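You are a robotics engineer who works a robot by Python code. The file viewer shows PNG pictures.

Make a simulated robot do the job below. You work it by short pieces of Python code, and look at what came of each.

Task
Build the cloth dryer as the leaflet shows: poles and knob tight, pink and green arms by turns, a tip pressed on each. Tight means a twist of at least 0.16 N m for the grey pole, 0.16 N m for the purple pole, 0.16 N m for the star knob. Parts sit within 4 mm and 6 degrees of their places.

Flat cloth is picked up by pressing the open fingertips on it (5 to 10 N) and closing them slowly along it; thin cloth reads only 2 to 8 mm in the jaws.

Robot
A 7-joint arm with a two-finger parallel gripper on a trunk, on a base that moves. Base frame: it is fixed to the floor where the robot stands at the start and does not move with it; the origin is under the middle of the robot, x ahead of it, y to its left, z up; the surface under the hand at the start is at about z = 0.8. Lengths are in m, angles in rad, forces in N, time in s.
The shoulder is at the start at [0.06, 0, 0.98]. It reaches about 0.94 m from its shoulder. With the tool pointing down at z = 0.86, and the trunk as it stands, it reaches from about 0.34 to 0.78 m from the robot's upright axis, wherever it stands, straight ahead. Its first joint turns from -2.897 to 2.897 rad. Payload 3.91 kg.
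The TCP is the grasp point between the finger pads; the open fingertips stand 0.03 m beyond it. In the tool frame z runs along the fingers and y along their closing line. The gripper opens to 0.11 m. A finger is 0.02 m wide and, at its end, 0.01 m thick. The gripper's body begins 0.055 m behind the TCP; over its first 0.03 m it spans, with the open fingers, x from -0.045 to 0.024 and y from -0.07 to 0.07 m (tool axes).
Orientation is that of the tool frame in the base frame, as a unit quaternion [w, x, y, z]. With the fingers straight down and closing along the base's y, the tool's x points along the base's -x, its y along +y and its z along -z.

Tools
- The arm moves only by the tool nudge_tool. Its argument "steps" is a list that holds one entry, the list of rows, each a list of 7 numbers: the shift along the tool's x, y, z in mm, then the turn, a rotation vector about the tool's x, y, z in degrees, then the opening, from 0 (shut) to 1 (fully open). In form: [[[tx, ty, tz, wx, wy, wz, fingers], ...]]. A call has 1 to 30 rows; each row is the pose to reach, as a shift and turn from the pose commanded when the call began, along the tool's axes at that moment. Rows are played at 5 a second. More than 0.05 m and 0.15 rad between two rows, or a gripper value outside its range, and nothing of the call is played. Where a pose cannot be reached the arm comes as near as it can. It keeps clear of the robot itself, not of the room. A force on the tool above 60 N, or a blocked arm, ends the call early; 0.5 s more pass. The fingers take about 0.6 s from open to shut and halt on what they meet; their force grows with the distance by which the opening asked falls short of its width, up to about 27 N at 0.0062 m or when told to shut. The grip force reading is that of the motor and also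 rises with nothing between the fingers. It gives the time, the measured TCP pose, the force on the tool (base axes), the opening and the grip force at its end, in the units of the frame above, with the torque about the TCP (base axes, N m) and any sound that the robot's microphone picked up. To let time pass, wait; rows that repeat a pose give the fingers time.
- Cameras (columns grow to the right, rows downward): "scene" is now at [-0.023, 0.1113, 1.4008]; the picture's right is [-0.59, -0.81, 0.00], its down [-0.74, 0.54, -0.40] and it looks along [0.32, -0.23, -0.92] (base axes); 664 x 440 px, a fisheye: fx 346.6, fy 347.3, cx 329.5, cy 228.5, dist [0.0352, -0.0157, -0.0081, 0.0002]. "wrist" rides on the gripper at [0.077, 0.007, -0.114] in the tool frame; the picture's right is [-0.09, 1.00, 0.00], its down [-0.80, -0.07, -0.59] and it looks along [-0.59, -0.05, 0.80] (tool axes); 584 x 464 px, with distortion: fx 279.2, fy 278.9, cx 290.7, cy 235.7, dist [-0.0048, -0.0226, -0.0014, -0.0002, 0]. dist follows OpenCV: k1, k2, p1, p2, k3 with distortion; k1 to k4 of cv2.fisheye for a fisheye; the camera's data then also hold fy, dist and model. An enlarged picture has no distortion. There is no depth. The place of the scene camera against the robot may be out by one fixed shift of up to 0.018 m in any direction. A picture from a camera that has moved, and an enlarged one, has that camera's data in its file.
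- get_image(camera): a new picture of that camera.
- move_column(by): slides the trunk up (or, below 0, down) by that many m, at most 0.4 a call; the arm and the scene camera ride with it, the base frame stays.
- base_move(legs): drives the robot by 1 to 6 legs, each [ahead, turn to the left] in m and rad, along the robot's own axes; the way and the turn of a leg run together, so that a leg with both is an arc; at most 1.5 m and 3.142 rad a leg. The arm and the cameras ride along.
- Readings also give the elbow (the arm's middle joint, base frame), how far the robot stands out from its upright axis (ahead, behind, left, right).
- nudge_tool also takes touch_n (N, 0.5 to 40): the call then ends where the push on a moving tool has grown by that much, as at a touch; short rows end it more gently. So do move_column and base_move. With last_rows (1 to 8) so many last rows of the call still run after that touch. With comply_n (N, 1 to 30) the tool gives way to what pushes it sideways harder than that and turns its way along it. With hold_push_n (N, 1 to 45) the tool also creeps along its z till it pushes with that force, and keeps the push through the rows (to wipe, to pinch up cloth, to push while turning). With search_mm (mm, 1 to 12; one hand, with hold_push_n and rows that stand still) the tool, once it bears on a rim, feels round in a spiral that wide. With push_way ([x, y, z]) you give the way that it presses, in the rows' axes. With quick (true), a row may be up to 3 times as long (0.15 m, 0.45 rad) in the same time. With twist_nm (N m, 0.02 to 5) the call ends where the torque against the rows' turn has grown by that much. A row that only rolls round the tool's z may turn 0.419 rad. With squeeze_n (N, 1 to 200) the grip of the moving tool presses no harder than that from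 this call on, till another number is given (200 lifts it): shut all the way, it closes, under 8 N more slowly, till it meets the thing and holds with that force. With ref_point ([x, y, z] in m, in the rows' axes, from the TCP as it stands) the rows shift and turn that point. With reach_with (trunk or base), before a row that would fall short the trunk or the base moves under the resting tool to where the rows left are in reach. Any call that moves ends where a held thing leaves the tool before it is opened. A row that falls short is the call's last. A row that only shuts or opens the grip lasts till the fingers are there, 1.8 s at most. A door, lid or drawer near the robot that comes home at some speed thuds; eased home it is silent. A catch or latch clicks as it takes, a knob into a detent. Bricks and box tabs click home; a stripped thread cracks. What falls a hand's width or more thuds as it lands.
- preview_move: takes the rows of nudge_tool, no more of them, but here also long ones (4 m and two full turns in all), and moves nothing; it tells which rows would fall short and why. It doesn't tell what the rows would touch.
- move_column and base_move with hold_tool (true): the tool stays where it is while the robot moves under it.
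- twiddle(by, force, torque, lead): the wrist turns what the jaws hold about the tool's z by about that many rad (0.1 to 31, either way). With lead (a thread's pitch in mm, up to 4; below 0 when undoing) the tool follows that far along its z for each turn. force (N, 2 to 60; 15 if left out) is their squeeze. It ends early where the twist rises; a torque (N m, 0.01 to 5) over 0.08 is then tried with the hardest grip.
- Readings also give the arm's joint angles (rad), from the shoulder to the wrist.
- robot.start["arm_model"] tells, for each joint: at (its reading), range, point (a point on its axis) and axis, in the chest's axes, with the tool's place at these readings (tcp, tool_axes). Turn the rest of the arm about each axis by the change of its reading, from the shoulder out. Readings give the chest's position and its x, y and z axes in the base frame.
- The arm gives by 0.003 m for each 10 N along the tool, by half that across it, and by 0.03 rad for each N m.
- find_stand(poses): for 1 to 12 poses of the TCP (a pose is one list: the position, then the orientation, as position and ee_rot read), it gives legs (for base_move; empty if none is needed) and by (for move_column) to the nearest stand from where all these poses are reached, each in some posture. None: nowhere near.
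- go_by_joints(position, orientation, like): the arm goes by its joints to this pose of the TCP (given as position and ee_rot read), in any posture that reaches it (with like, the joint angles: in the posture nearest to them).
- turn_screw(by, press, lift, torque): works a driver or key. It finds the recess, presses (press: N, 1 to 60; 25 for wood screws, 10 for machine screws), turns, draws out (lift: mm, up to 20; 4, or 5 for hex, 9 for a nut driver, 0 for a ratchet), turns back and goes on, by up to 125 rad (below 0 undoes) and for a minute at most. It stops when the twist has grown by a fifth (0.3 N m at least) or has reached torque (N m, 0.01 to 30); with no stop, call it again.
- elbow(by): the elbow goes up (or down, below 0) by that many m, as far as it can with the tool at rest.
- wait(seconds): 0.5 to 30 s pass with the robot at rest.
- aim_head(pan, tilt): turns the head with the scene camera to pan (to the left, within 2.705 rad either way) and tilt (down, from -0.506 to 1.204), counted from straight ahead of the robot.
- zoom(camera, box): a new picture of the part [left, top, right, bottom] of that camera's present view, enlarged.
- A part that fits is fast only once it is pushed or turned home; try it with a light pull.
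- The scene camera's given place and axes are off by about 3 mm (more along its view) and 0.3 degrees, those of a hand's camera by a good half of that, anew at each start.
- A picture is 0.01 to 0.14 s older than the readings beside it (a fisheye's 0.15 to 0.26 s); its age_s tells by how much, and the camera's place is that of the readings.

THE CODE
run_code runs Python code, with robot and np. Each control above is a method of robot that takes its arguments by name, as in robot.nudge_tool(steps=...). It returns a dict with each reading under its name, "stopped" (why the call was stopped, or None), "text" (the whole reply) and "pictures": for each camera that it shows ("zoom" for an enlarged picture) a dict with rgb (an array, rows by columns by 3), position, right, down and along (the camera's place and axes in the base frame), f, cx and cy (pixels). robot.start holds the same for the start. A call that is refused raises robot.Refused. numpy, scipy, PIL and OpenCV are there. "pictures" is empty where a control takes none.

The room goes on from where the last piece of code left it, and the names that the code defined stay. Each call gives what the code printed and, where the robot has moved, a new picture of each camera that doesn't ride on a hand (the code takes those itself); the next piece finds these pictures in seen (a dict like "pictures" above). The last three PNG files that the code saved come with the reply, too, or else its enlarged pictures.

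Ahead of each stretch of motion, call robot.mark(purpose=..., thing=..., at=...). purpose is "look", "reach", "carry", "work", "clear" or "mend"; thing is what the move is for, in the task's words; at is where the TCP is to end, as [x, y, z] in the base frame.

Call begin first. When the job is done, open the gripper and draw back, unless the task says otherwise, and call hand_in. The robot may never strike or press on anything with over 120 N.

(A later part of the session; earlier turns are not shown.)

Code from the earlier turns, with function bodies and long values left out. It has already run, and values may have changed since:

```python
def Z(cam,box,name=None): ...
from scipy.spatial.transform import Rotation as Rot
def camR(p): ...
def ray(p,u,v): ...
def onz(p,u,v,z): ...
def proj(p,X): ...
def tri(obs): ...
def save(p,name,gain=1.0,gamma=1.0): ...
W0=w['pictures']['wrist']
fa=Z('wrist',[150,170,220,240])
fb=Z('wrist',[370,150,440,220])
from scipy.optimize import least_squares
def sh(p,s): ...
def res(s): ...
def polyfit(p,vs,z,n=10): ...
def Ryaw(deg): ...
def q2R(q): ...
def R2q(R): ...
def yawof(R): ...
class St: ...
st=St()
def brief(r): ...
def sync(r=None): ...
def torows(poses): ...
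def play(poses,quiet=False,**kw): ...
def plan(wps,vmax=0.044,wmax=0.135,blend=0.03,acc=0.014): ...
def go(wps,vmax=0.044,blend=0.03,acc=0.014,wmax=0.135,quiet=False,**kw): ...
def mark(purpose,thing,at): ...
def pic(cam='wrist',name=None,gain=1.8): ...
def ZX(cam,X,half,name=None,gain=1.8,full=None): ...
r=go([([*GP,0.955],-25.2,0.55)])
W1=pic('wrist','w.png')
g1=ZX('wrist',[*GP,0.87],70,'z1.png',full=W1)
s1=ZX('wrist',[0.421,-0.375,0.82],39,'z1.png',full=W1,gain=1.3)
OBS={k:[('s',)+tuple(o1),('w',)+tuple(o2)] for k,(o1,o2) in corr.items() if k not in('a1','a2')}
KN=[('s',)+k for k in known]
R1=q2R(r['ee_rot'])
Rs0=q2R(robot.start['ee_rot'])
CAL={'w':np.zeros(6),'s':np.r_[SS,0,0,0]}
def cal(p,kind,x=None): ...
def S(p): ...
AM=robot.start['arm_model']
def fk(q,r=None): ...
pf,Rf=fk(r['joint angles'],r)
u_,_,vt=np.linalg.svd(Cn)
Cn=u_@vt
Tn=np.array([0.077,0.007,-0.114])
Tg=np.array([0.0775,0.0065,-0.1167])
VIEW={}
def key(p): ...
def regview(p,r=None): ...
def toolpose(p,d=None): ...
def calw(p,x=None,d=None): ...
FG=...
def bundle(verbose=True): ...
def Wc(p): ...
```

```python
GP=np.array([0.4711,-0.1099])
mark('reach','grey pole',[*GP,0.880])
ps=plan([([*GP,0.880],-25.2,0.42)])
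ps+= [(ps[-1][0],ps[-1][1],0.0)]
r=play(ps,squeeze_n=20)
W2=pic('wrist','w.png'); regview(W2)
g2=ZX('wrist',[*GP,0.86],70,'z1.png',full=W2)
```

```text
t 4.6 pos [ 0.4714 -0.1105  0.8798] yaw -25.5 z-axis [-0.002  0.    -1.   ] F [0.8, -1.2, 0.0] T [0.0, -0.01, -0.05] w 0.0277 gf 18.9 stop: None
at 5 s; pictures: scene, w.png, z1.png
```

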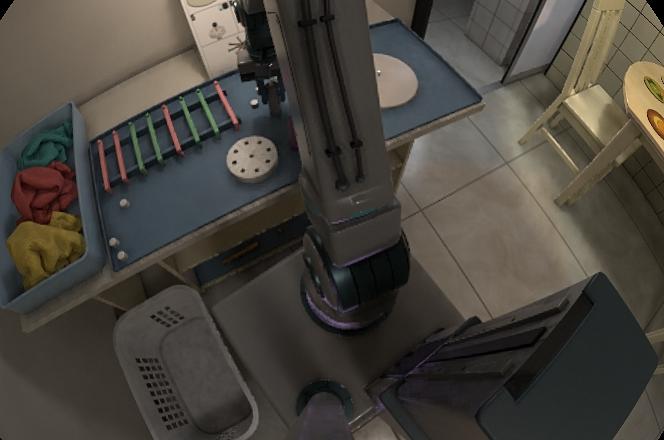

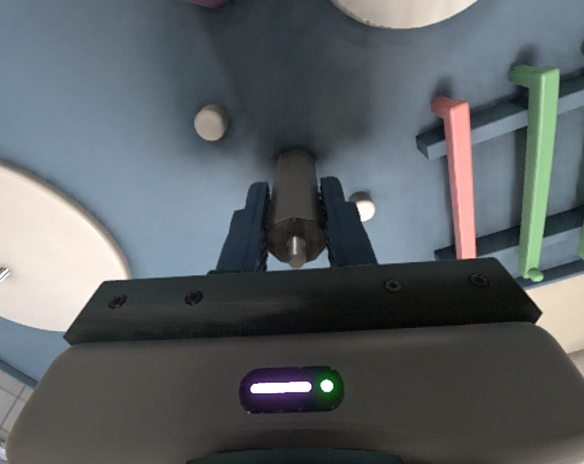

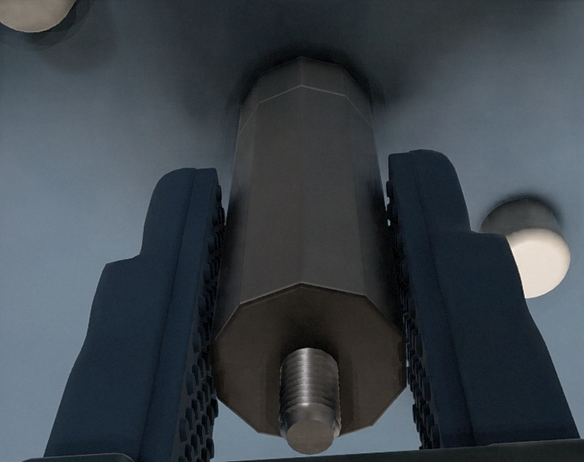

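```python
def toolcam(p):
    x=CAL['w']; q=dict(p); q['position']=Tn+x[:3]; q['right'],q['down'],q['along']=(Cn@Rot.from_rotvec(x[3:]).as_matrix()).T; return q
tc=toolcam(g2)
vs=[(303,283),(365,296),(405,341),(405,390),(367,425),(257,432),(217,398),(213,349),(241,304)]
for zz in (-0.012,-0.013,-0.014,-0.015):
    X=np.array([onz(tc,u,v,zz) for u,v in vs])
    s=least_squares(lambda c:np.hypot(X[:,0]-c[0],X[:,1]-c[1])-c[2],[0,0,0.014]); print(zz,s.x*1000,np.abs(s.fun).max()*1000)
for zz in (0.066,0.07,0.074): print('bottom vertex',onz(tc,301,56,zz)*1000)
print('ring',onz(tc,302,86,0.056)*1000,'stud top',onz(tc,311,436,-0.027)*1000)
print(toolpose(g2))
```

```text
-0.012 [-1.7324 -0.2123 13.947 ] 0.3752702252994133
-0.013 [-0.9551 -0.167  13.809 ] 0.3715560813830499
-0.014 [-0.1778 -0.1218 13.6709] 0.3678419415592028
-0.015 [ 0.5996 -0.0765 13.5329] 0.3641278162366066
bottom vertex [15.1391  0.4947 66.    ]
bottom vertex [13.7614  0.4083 70.    ]
bottom vertex [12.3836  0.322  74.    ]
ring [12.8599  0.4436 56.    ] stud top [ -0.902  -0.075 -27.   ]
(array([ 0.4713, -0.1106,  0.8795]), array([[-0.9025,  0.4308, -0.0012],
       [ 0.4308,  0.9025,  0.001 ],
       [ 0.0015,  0.0004, -1.    ]]))
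at 5 s; pictures: none, as the robot has not moved
```

```python
SP=np.array([0.4188,-0.3647])
mark('carry','grey pole',[*SP,0.912])
r=go([([*GP,0.945],None,None),([SP[0]+0.003,SP[1]+0.02,0.968],-25.2,None),([*SP,0.965],-25.2,None)],blend=0.025)
W3=pic('wrist','w.png',1.3); regview(W3)
s3=ZX('wrist',[*SP,0.84],39,'z1.png',full=W3,gain=1.3)
print(proj(Wc(s3),[[*SP,0.84]]))
lf=Z('scene',[170,0,340,100]); save(lf,'z3.png',1.3,0.8)
```

```text
t 7.3 pos [ 0.4176 -0.3654  0.9648] yaw -25.5 z-axis [-0.002  0.    -1.   ] F [0.9, 0.0, -0.2] T [-0.03, -0.04, -0.03] w 0.0276 gf 18.5 stop: None
[[317.479  238.2143]]
at 7 s; pictures: scene, w.png, z1.png, z3.png
```

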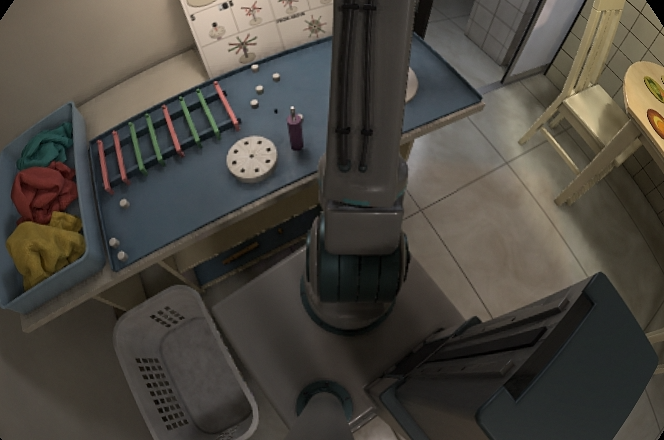

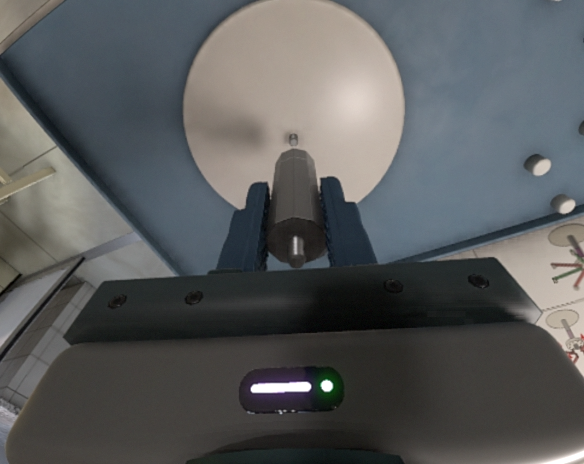

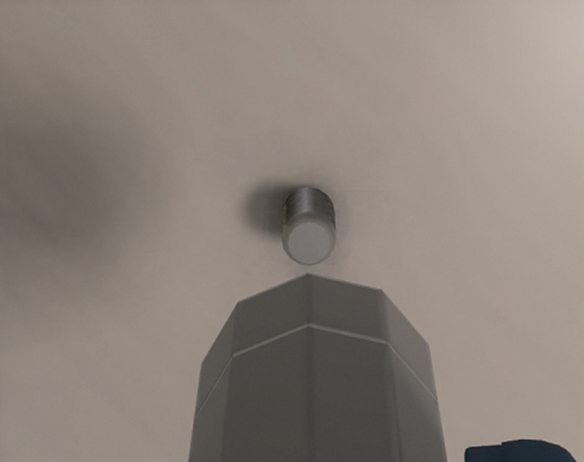

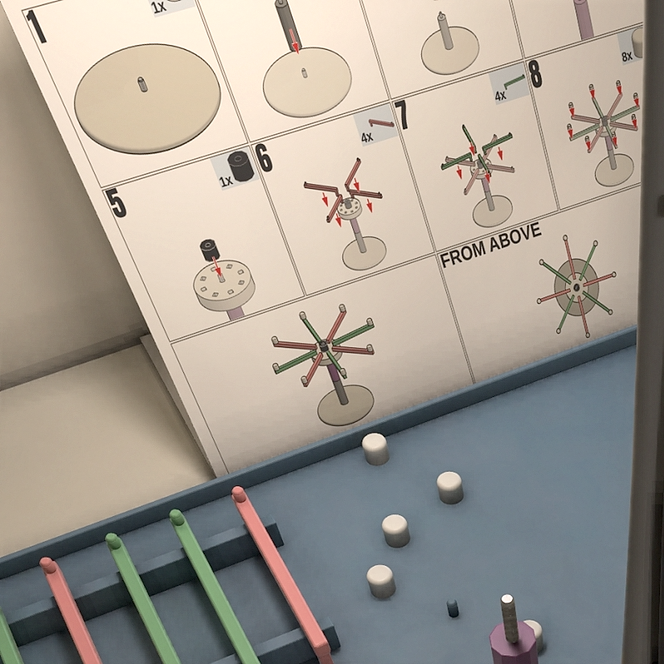

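```python
mark('look','leaflet',st.p)
rr=robot.aim_head(pan=-0.40,tilt=0.72); brief(rr)
sc=pic('scene')
print({k:v for k,v in sc.items() if k!='rgb'})
lf=ZX('scene',[0.72,-0.2,1.0],105,'z1.png',gain=1.2,full=sc)
```

```text
t 8.6 pos [ 0.4179 -0.3652  0.966 ] yaw -25.5 z-axis [-0.002  0.    -1.   ] F [-0.7, -0.2, -0.7] T [0.02, 0.02, 0.01] w 0.0276 gf 18.0 stop: None
{'position': array([0.0136, 0.1119, 1.4374]), 'right': array([-0.3883, -0.9215,  0.    ]), 'down': array([-0.6084,  0.2564, -0.7511]), 'along': array([ 0.6921, -0.2917, -0.6602]), 'f': 346.6, 'cx': 329.5, 'cy': 228.5, 'fy': 347.3, 'dist': array([ 0.0352, -0.0157, -0.0081,  0.0002]), 'model': 'fisheye', 'age_s': 0.252}
at 9 s; pictures: scene, z1.png
```

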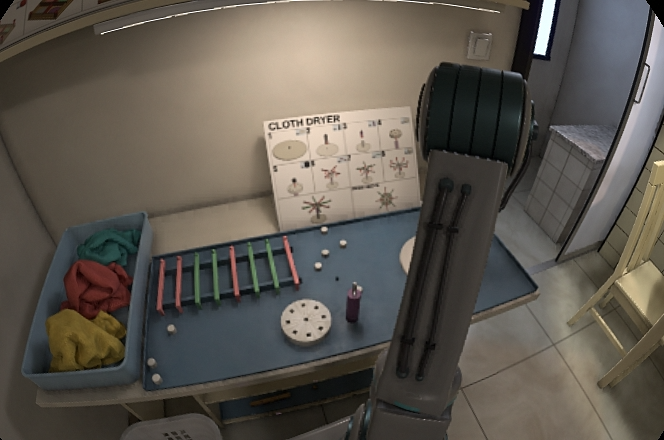

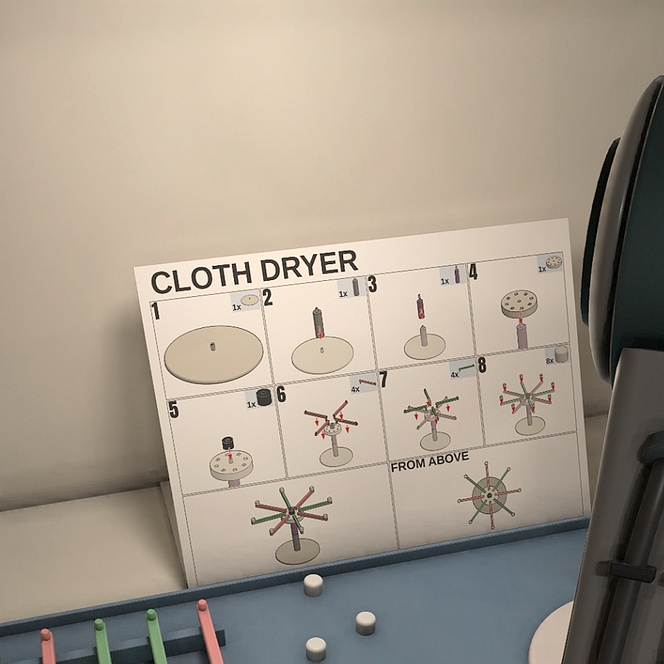

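```python
l1=Z('scene',[340,115,415,185]); save(l1,'z1.png',1.2,0.8)
l2=Z('scene',[290,125,360,195]); save(l2,'z2.png',1.2,0.8)
OBS['stud'].append(('w',s3,308,243))
PT=bundle()
t3=Z('wrist',[470,0,584,230]); save(t3,'z3.png',1.3,0.8)
```

```text
w [-0.2286 -2.6036  0.9126 -1.014  -0.9925 -4.0055] s [-13.4414  -0.063   -7.5561   2.4107   2.2957  -0.3482] fg [-0.2512  1.1695 -0.0862] [0.09, 0.07, 0.24, 0.14, 0.33, 0.09, 0.59, 0.19]
view (np.float64(0.3096), np.float64(-0.0547), np.float64(1.1977)) [ 0.2  0.2  0.6 -0.3 -0.5  0.3]
view (np.float64(0.3511), np.float64(-0.3257), np.float64(1.0822)) [-0.   0.1 -0.   0.1  0.   0. ]
view (np.float64(0.4057), np.float64(-0.0708), np.float64(1.0725)) [-0.2 -0.3 -0.5  0.3  0.2 -0.2]
hub [ 0.3841 -0.0013  0.8272] [0.41, 0.1]
ptop [ 0.3631 -0.0967  0.9239] [0.18, 0.04]
gtop [ 0.472  -0.1104  0.9067] [0.15, 0.09, 0.13]
gface [ 0.471 -0.11   0.894] [0.14, 0.1, 0.07]
pface [ 0.3625 -0.0964  0.8926] [0.39, 0.1]
t1 [ 0.5184 -0.0822  0.8238] [0.19, 0.04, 0.05]
t2 [ 0.551  -0.1141  0.8254] [0.14, 0.06, 0.03]
t3 [ 0.5635 -0.1669  0.8258] [0.2, 0.05]
stud [ 0.419  -0.3663  0.8386] [0.16, 0.13, 0.04]
a1 [ 0.617  -0.0337  0.8471] [0.16, 0.09, 0.07]
a2 [0.6231 0.0109 0.8471] [0.31, 0.03, 0.1]
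at 9 s; pictures: z1.png, z2.png, z3.png
```

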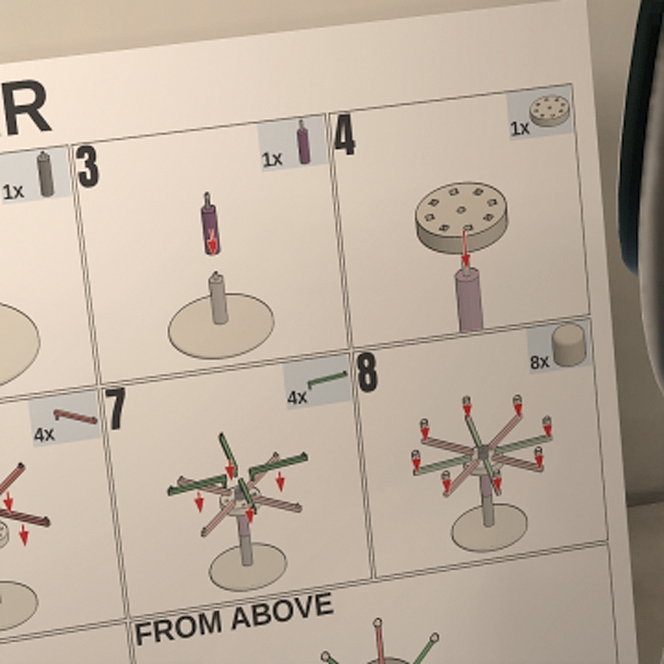

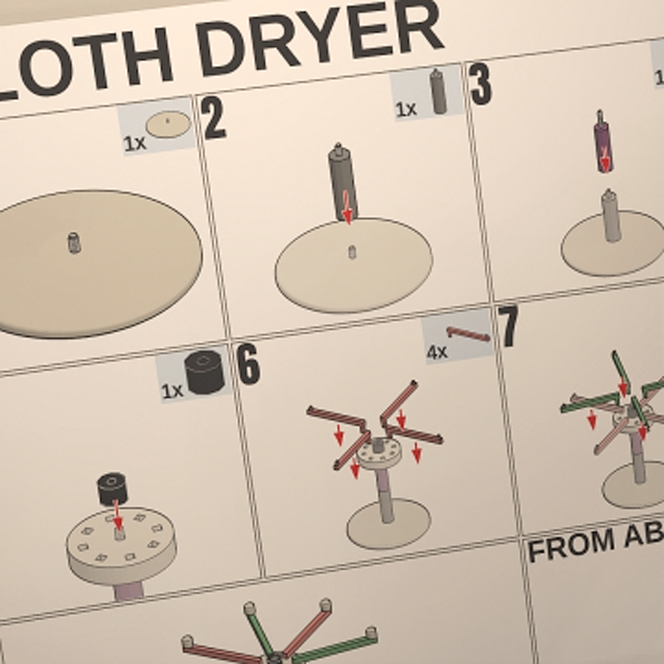

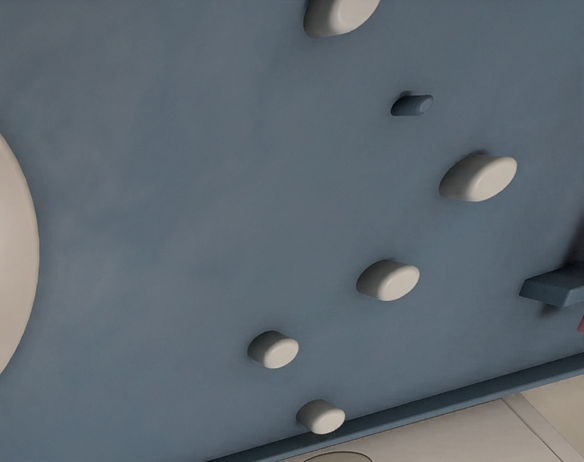

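```python
Pt,Rt=toolpose(s3); print(Pt,st.p,Rt[:,2])
err=Pt-st.p
foot=np.array([-0.0005,0.0002,0.071])
Rn=Ryaw(100)
tgt=PT['stud']-Rn@foot-np.array([err[0],err[1],0])*0.7
print(tgt)
mark('carry','grey pole',tgt)
r=go([(tgt+[0,0,0.007],100,None)])
r=play([(tgt+[0,0,0.007-0.002*i],Rn,0.0) for i in range(1,8)],touch_n=3)
W4=pic('wrist','w.png',1.3); regview(W4)
s4=ZX('wrist',[*SP,0.84],39,'z1.png',full=W4,gain=1.3)
```

```text
[ 0.418  -0.3652  0.9651] [ 0.4188 -0.3647  0.965 ] [-0.0001 -0.0003 -1.    ]
[ 0.4199 -0.3664  0.9096]
t 12.8 pos [ 0.42   -0.3681  0.9181] yaw 100.1 z-axis [ 0.    -0.003 -1.   ] F [0.3, -0.5, -1.2] T [-0.01, 0.0, -0.02] w 0.0276 gf 18.2 stop: None
t 14.9 pos [ 0.4186 -0.3672  0.9029] yaw 100.0 z-axis [ 0.003 -0.003 -1.   ] F [-0.4, 0.3, -0.1] T [-0.02, -0.02, -0.03] w 0.0277 gf 15.8 stop: stopped in row 7: the force on the tool changed by as much as was asked; the commanded pose now lies on the row's line, as far along as the tool got
   | stopped in row 7: the force on the tool changed by as much as was asked; the commanded pose now lies on the row's line, as far along as the tool got
at 15 s; pictures: scene, w.png, z1.png
```

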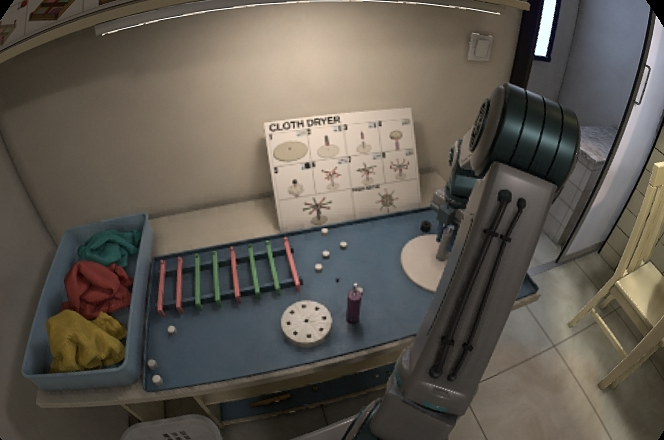

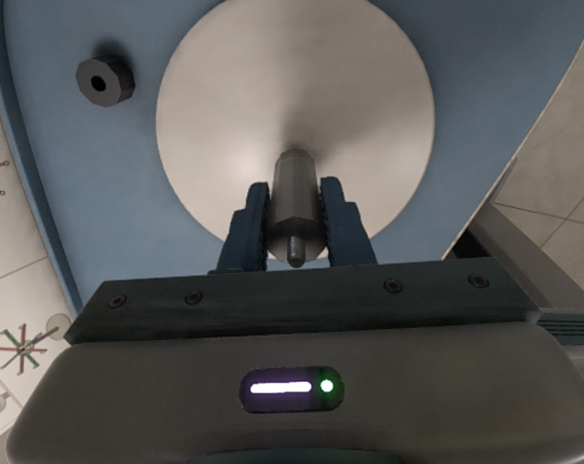

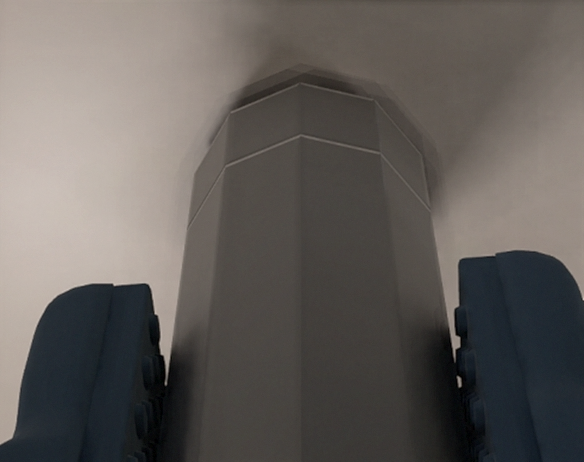

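```python
sc=pic('scene')
q=ZX('scene',[0.419,-0.366,0.85],37,'z1.png',gain=1.3,full=sc)
print(proj(S(q),[[0.419,-0.3663,zz] for zz in (0.826,0.832,0.8386)]))
k4=ZX('wrist',[0.54,-0.40,0.825],39,'z2.png',full=W4,gain=2)
print(r['joint angles'], [l for l in r['text'].split('\n') if 'allow' in l])
```

```text
[[303.5221 377.8758]
 [307.5073 365.4291]
 [311.9353 351.5994]]
[0.988, 0.511, 0.253, 1.74, -0.154, 0.908, -2.414] ["joints allow a turn about the tool's z of: [6.283, -1.222]"]
at 15 s; pictures: z1.png, z2.png
```

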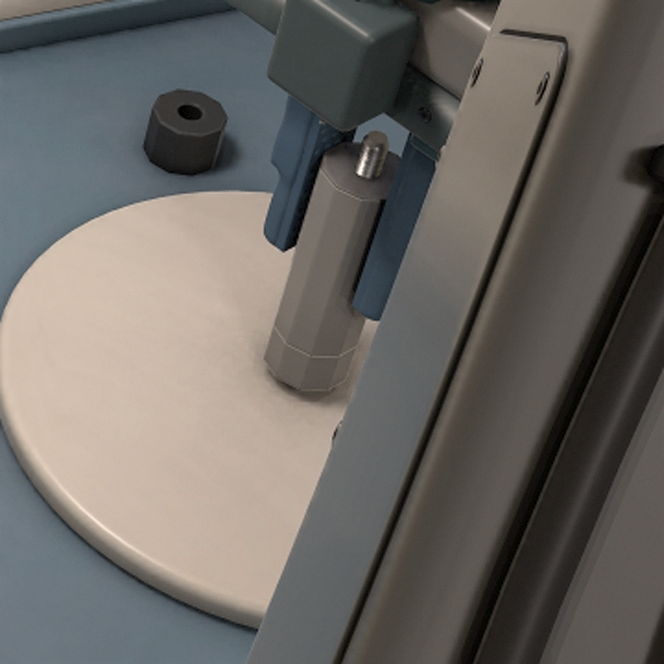

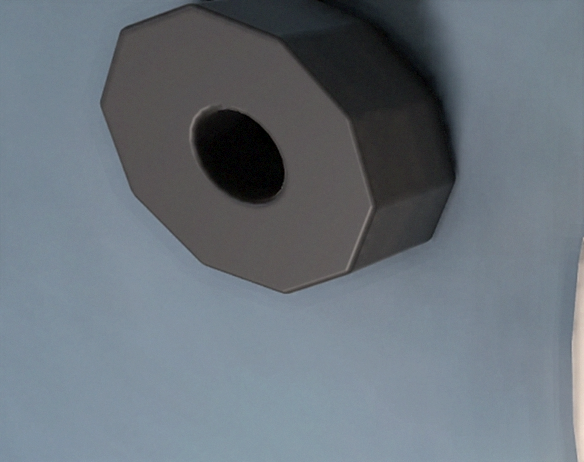

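```python
def roll(deg,step=22,g=0.0,**kw):
    n=int(np.ceil(abs(deg)/step))+1
    v=np.array([min(1,0.5*(i+1),0.5*(n-i)) for i in range(n)]); a=np.cumsum(v)/v.sum()*deg
    r=robot.nudge_tool(steps=[[[0,0,0,0,0,float(x),g] for x in a]],**kw); st.last=r; sync(r); st.g=g; brief(r); return r
mark('work','grey pole',st.p-[0,0,0.005])
r=roll(290,hold_push_n=5,twist_nm=0.15)
print(r['joint angles'])
W5=pic('wrist','w.png',1.3)
```

```text
t 18.5 pos [ 0.421  -0.3664  0.9024] yaw 169.9 z-axis [ 0.002  0.002 -1.   ] F [2.7, 1.1, 3.5] T [0.05, 0.1, 0.02] w 0.0276 gf 16.0 stop: None
[0.162, 0.675, -0.895, 1.742, 0.613, 1.026, 2.037]
at 18 s; pictures: scene, w.png
```

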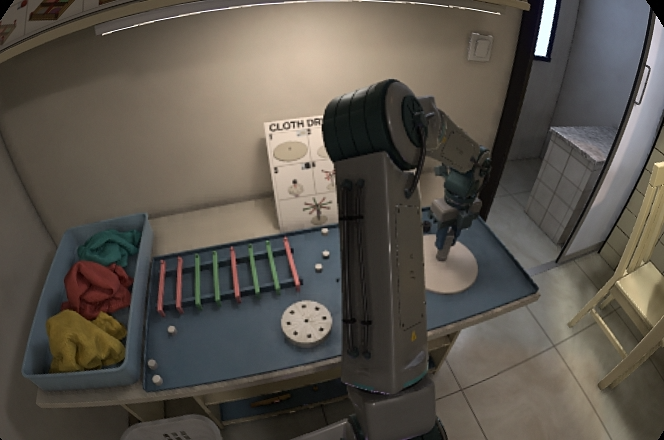

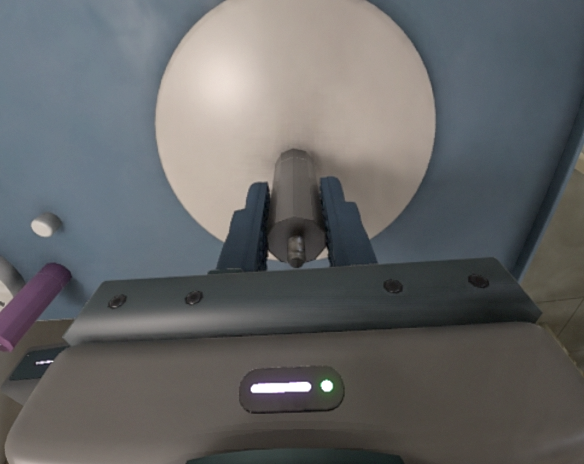

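```python
mark('work','grey pole',[0.419,-0.3665,0.897])
r=robot.twiddle(by=31,force=15,torque=0.24,lead=1.25); st.last=r; sync(r); st.g=r['grip_width']/0.11; brief(r); print(r['joint angles'])
W5=pic('wrist','w.png',1.3)
sc=pic('scene')
q=ZX('scene',[0.419,-0.366,0.85],37,'z1.png',gain=1.3,full=sc)
```

```text
t 82.1 pos [ 0.42   -0.3665  0.8986] yaw 109.6 z-axis [ 0.    -0.003 -1.   ] F [-0.4, 0.6, -0.4] T [-0.04, 0.01, 0.01] w 0.0426 gf 0.1 stop: None
   | mean force: [-0.02, -0.12, 0.14]
   | fingers rolled: 19.897
   | strokes: 7
[0.075, 0.763, -1.051, 1.749, 0.747, 1.084, 2.988]
at 82 s; pictures: scene, w.png, z1.png
```

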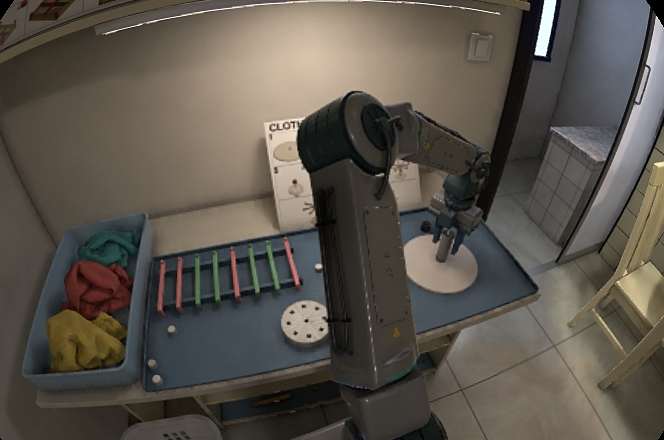

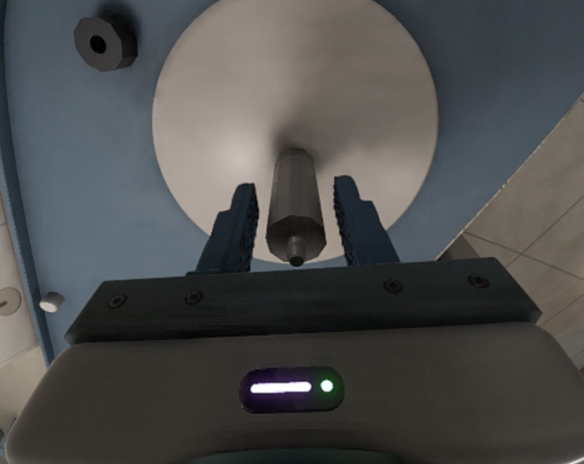

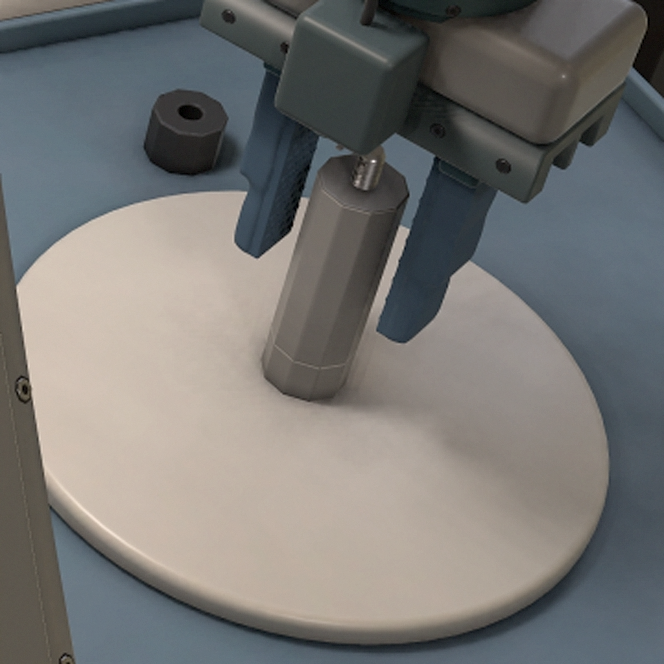

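```python
print(r['text'])
def tw(by,**kw):
    r=robot.twiddle(by=by,**kw); st.last=r; sync(r); st.g=r['grip_width']/0.11; brief(r); print(r['joint angles']); return r
r=tw(12,force=15,torque=0.24,lead=1.25)
W5=pic('wrist','w.png',1.3)
sc=pic('scene')
q=ZX('scene',[0.419,-0.366,0.85],37,'z1.png',gain=1.3,full=sc)
```

```text
time_s: 82.1
position: [0.42, -0.3665, 0.8986]
ee_rot: [0.001, 0.817, -0.576, 0.001]
force: [-0.4, 0.6, -0.4]
mean force: [-0.02, -0.12, 0.14]
torque: [-0.04, 0.01, 0.01]
grip_width: 0.0426
grip_force: 0.1
joint angles: [0.075, 0.763, -1.051, 1.749, 0.747, 1.084, 2.988]
elbow: [0.331, -0.0522, 1.2418]
trunk travel left (down, up): [-0.425, 0.185]
robot x, y, heading: [0.0019, -0.0009, 0.001]
stands out: [0.48, 0.25, 0.258, 0.467]
chest position: [0.0003, -0.0003, 0.9789]
chest axes: [[1.0, 0.0, -0.0001], [0.0, 1.0, 0.0], [0.0001, 0.0, 1.0]]
head pan, tilt: [-0.398, 0.721]
fingers rolled: 19.897
strokes: 7
t 100.9 pos [ 0.4189 -0.3664  0.8972] yaw -91.5 z-axis [-0.    -0.008 -1.   ] F [0.8, 0.2, 0.3] T [0.02, -0.01, 0.0] w 0.0426 gf 0.2 stop: the twist at the wrist rose to the torque asked for
   | mean force: [0.13, -0.05, 0.21]
   | fingers rolled: 0.297
   | strokes: 2
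   | stopped: the twist at the wrist rose to the torque asked for
[0.48, 0.539, -0.417, 1.749, 0.264, 0.904, 0.586]
at 101 s; pictures: scene, w.png, z1.png
```

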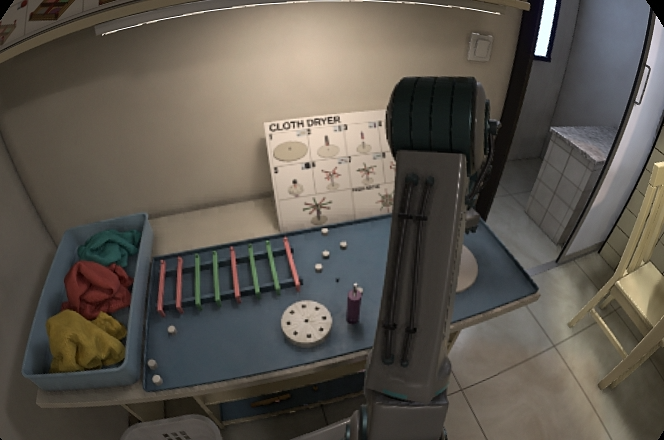

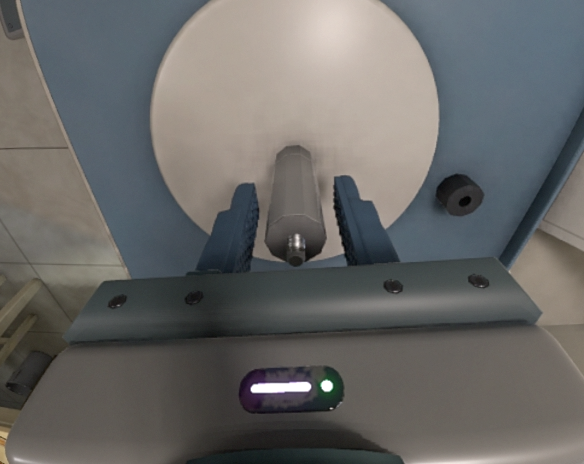

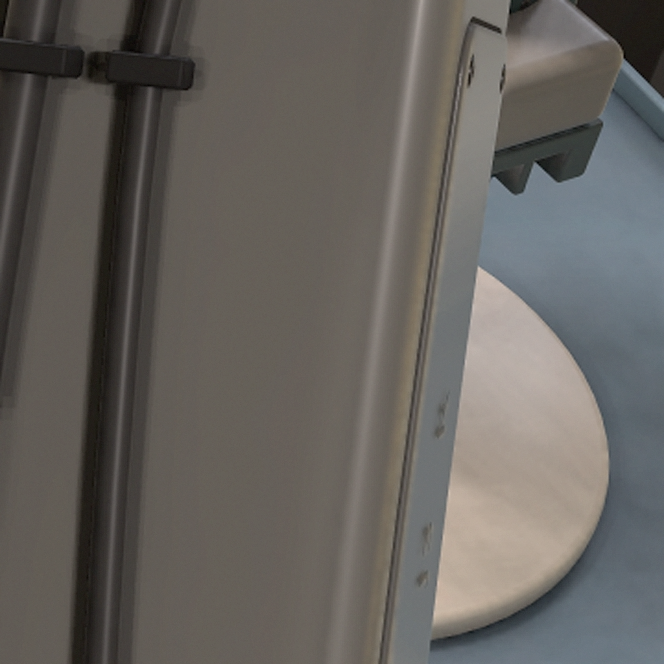

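```python
regview(W5); g5=ZX('wrist',[0.419,-0.3665,0.89],70,'z2.png',full=W5,gain=1.3)
k5=ZX('wrist',[0.535,-0.397,0.825],39,'z3.png',full=W5,gain=2)
PP=np.array([0.3626,-0.0964])
mark('reach','purple pole',[*PP,0.883])
ps=plan([(st.p+[0,0,0.095],None,0.45),([*PP,0.992],-25.1,0.5),([*PP,0.883],-25.1,0.42)],blend=0.03)
ps+= [(ps[-1][0],ps[-1][1],0.0)]
print(len(ps))
r=play(ps,squeeze_n=20)
W6=pic('wrist','w.png'); regview(W6)
g6=ZX('wrist',[*PP,0.86],75,full=W6); save(g6,'z1.png',1.8,0.8)
```

```text
17
t 105.8 pos [ 0.3619 -0.0963  0.8824] yaw -25.1 z-axis [-0.002  0.002 -1.   ] F [-0.5, -0.9, 0.4] T [0.0, -0.03, 0.04] w 0.0275 gf 15.3 stop: None
at 106 s; pictures: scene, z3.png, w.png, z1.png
```

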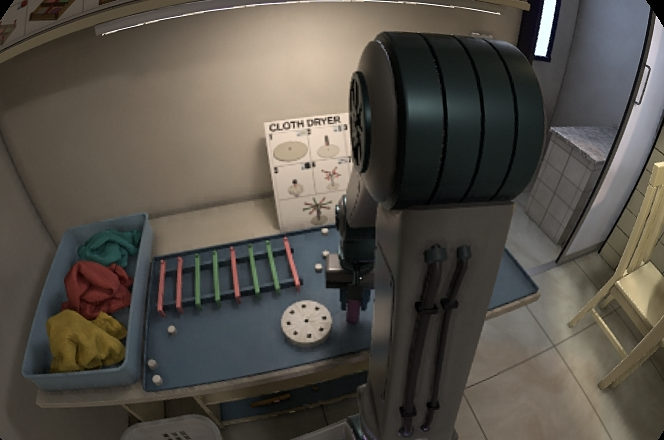

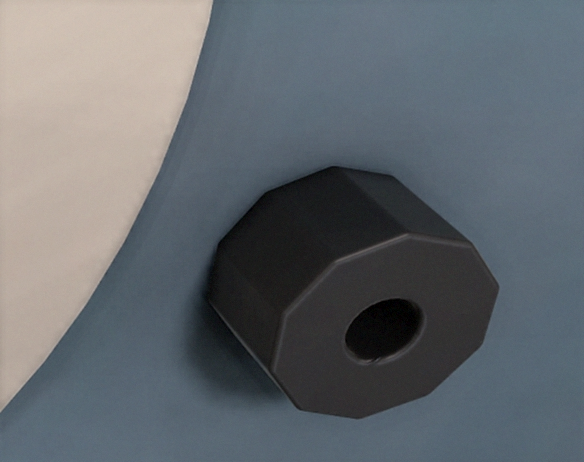

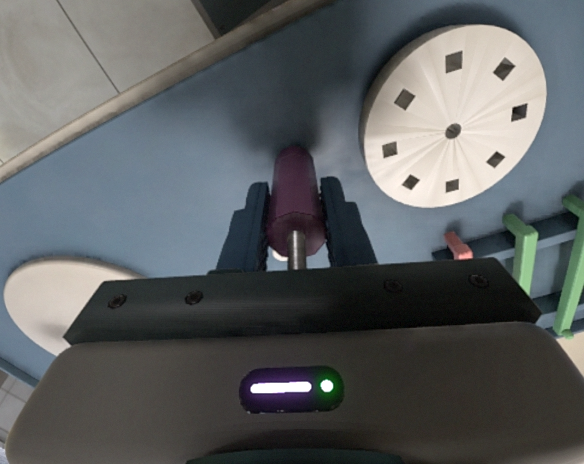

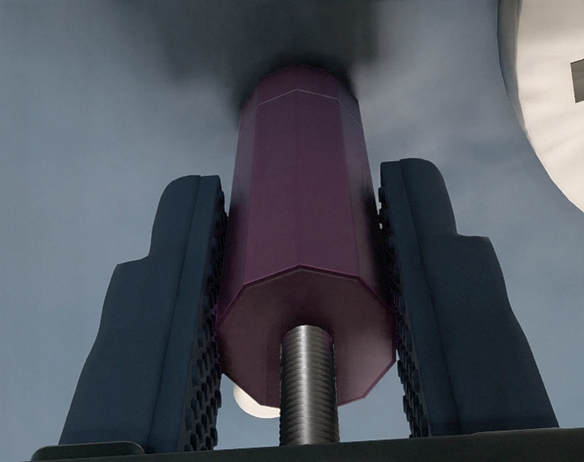

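```python
tc=toolcam(g6)
vs=[(301,265),(360,276),(396,316),(396,363),(364,398),(261,404),(222,371),(218,325),(243,284)]
def circfit(X):
    s=least_squares(lambda c:np.hypot(X[:,0]-c[0],X[:,1]-c[1])-c[2],[X[:,0].mean(),X[:,1].mean(),0.014]); return s.x,np.abs(s.fun).max()
for zz in (-0.008,-0.009,-0.010,-0.011):
    cfit,e=circfit(np.array([onz(tc,u,v,zz) for u,v in vs])); print(zz,cfit*1000,e*1000)
for zz in (0.072,0.074,0.076): print('bottom vertex',onz(tc,298,64,zz)*1000)
h6=Z('wrist',[335,15,584,215]); save(h6,'z1.png',1.2,0.8)
save(g5,'z2.png',1.5,0.8)
sc=pic('scene'); hs=ZX('scene',[0.384,-0.001,0.82],37,'z3.png',gain=1.2,full=sc)
```

```text
-0.008 [-1.4464  0.103  14.2018] 0.24780710319437585
-0.009 [-0.7021  0.1439 14.0666] 0.24544899754886523
-0.01 [ 0.0422  0.1847 13.9315] 0.24309089398766304
-0.011 [ 0.7865  0.2256 13.7964] 0.24073278832681227
bottom vertex [14.5807  0.3212 72.    ]
bottom vertex [13.9086  0.2772 74.    ]
bottom vertex [13.2366  0.2332 76.    ]
at 106 s; pictures: z1.png, z2.png, z3.png
```

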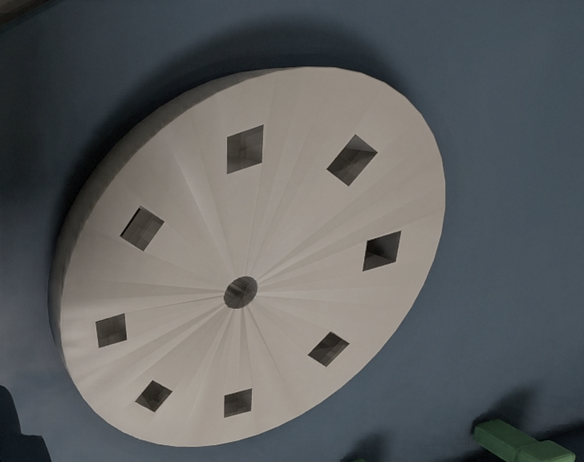

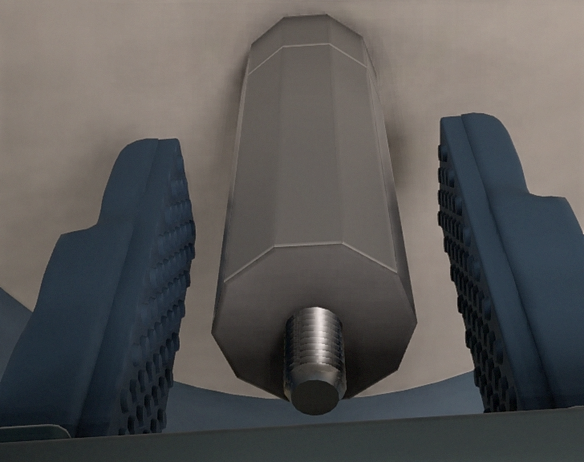

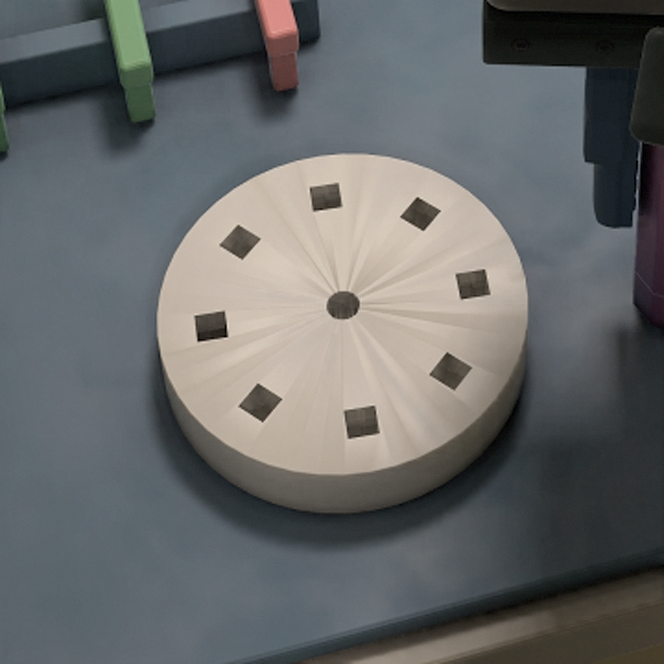

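```python
print(onz(Wc(g5),316,397,0.9232),onz(Wc(g5),314,320,0.911),toolpose(g5))
AX=np.array([0.4192,-0.3664])
mark('carry','purple pole',[*AX,0.991])
r=go([([*PP,0.94],None,None),([PP[0]+0.02,PP[1]-0.09,1.04],15,None),([*AX,1.04],85,None),([*AX,1.004],100,None)],blend=0.025)
Rn=Ryaw(100)
r=play([(np.array([*AX,1.004-0.002*i]),Rn,0.0) for i in range(1,10)],touch_n=3)
W7=pic('wrist','w.png',1.3)
sc=pic('scene')
q=ZX('scene',[*AX,0.92],37,'z1.png',gain=1.3,full=sc)
```

```text
[ 0.4194 -0.3673  0.9232] [ 0.4196 -0.3645  0.911 ] (array([ 0.4196, -0.3672,  0.8967]), array([[ 0.0236,  0.9997,  0.0006],
       [ 0.9997, -0.0236, -0.0066],
       [-0.0066,  0.0007, -1.    ]]))
t 110.5 pos [ 0.4189 -0.3657  1.0034] yaw 100.0 z-axis [ 0.003 -0.003 -1.   ] F [1.0, -0.8, -1.2] T [-0.01, 0.0, -0.01] w 0.0275 gf 15.6 stop: None
t 112.6 pos [ 0.42  -0.367  0.992] yaw 100.0 z-axis [ 0.    -0.003 -1.   ] F [0.5, -0.7, 0.2] T [-0.01, 0.01, 0.01] w 0.0274 gf 16.3 stop: stopped in row 8: the force on the tool changed by as much as was asked; the commanded pose now lies on the row's line, as far along as the tool got
   | stopped in row 8: the force on the tool changed by as much as was asked; the commanded pose now lies on the row's line, as far along as the tool got
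at 113 s; pictures: scene, w.png, z1.png
```

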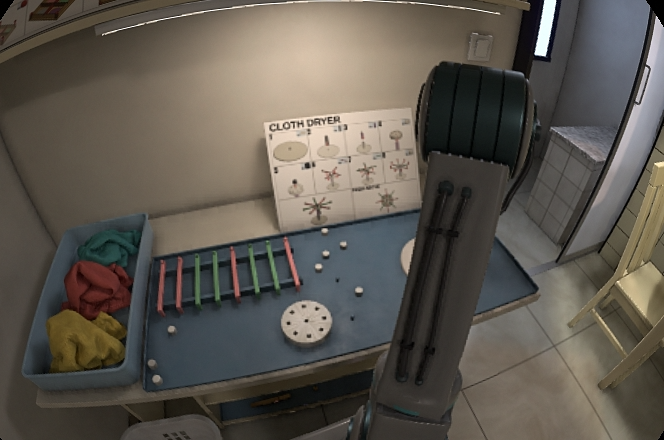

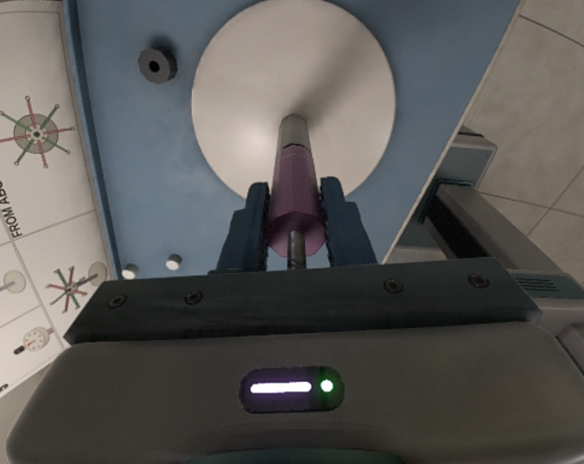

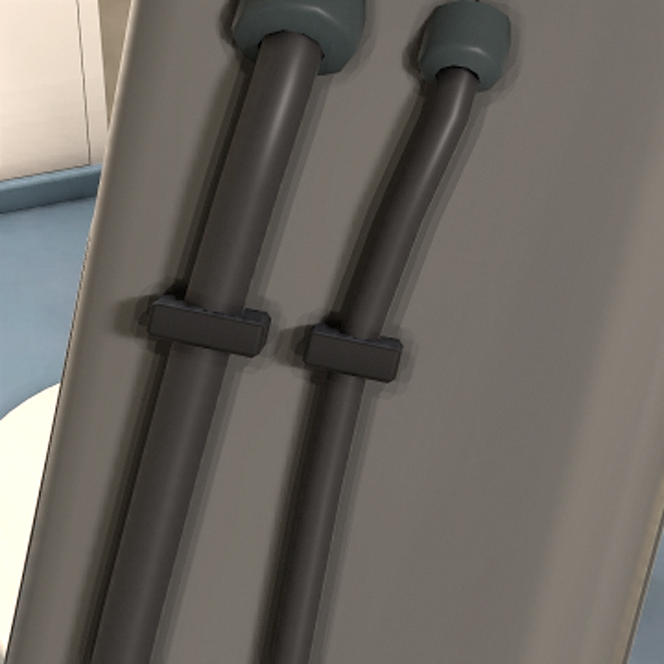

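```python
regview(W7); q=ZX('wrist',[*AX,0.92],39,'z1.png',full=W7,gain=1.5)
k7=ZX('wrist',[0.535,-0.397,0.825],39,'z2.png',full=W7,gain=2)
```

```text
at 113 s; pictures: z1.png, z2.png
```

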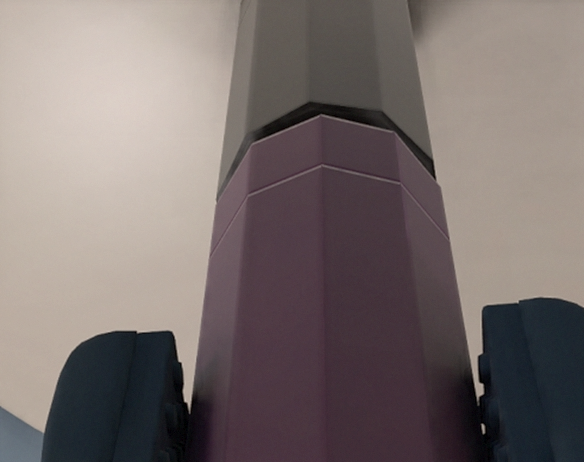

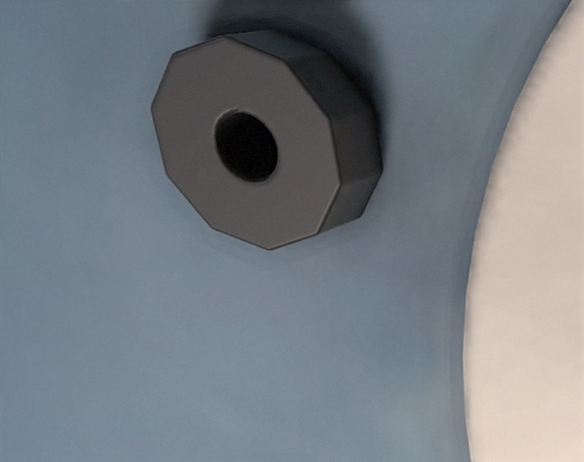

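```python
mark('work','purple pole',[*AX,0.986])
r=roll(290,hold_push_n=5,twist_nm=0.15)
if not r['stopped']:
    r=tw(31,force=15,torque=0.24,lead=1.25)
W8=pic('wrist','w.png',1.3); regview(W8)
q=ZX('wrist',[*AX,0.92],39,'z1.png',full=W8,gain=1.5)
sc=pic('scene')
q=ZX('scene',[*AX,0.92],37,'z2.png',gain=1.3,full=sc)
```

```text
t 116.2 pos [ 0.4206 -0.3657  0.9915] yaw 169.7 z-axis [ 0.002 -0.002 -1.   ] F [-1.0, -0.4, 2.6] T [-0.02, 0.05, 0.04] w 0.0274 gf 16.1 stop: None
t 180.1 pos [ 0.4188 -0.3659  0.9855] yaw 109.8 z-axis [ 0.003 -0.002 -1.   ] F [0.3, -0.3, -0.1] T [0.0, -0.04, -0.03] w 0.0425 gf 0.0 stop: None
   | mean force: [-0.11, 0.13, -0.17]
   | fingers rolled: 19.897
   | strokes: 7
[-0.007, 0.726, -1.239, 1.637, 0.71, 1.299, 3.011]
at 180 s; pictures: scene, w.png, z1.png, z2.png
```

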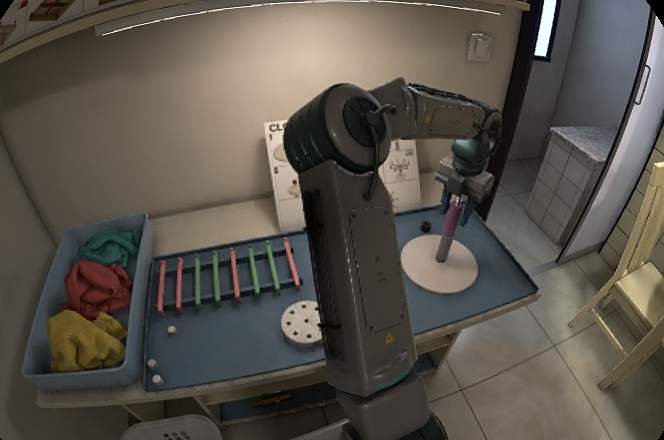

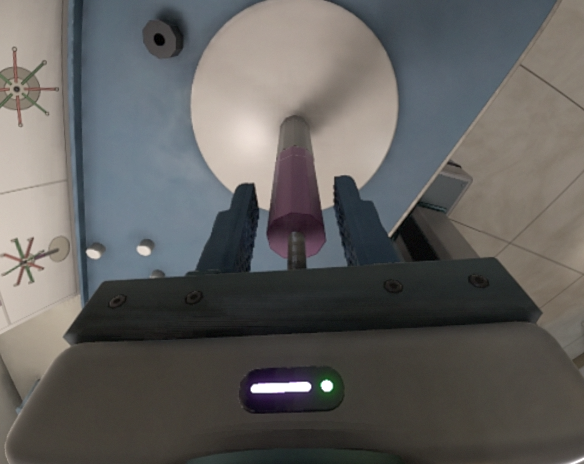

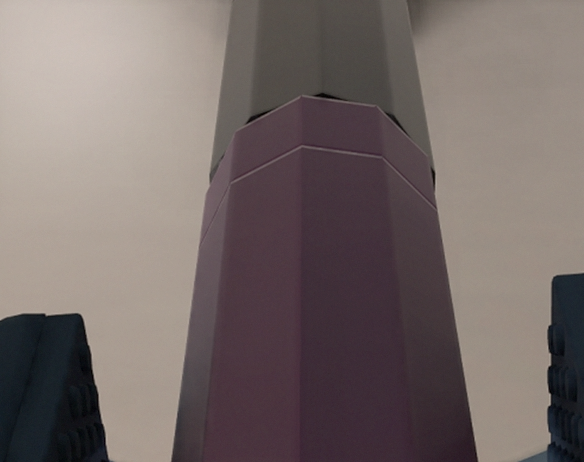

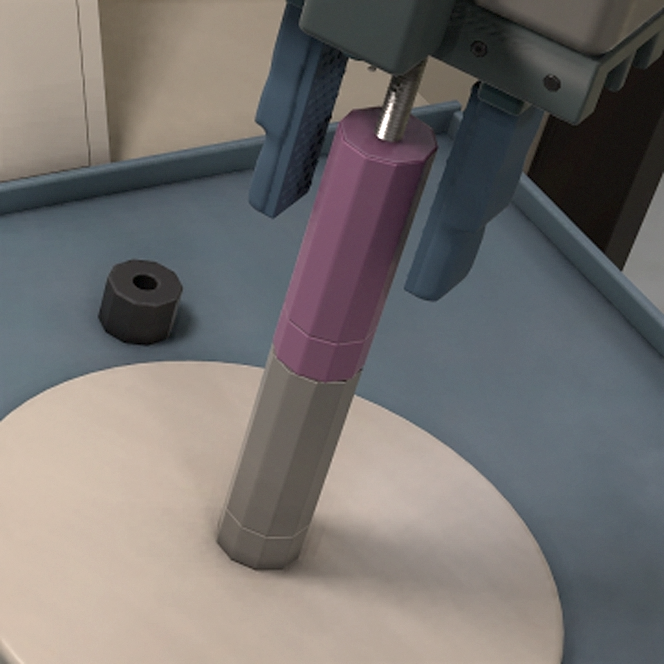

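```python
p8=ZX('wrist',[*AX,0.97],70,full=W8)
r=tw(12,force=15,torque=0.24,lead=1.25)
W9=pic('wrist','w.png',1.3); regview(W9)
q=ZX('wrist',[*AX,0.92],39,'z1.png',full=W9,gain=1.5)
p9=ZX('wrist',[*AX,0.97],70,'z2.png',full=W9,gain=1.5)
```

```text
t 198.3 pos [ 0.4196 -0.3657  0.9853] yaw -91.1 z-axis [-0.    -0.003 -1.   ] F [0.6, 0.1, -0.4] T [0.01, -0.02, -0.03] w 0.0423 gf 0.0 stop: the twist at the wrist rose to the torque asked for
   | mean force: [0.06, 0.01, 0.14]
   | fingers rolled: 0.297
   | strokes: 2
   | stopped: the twist at the wrist rose to the torque asked for
[0.356, 0.457, -0.592, 1.641, 0.272, 1.126, 0.576]
at 198 s; pictures: scene, w.png, z1.png, z2.png
```

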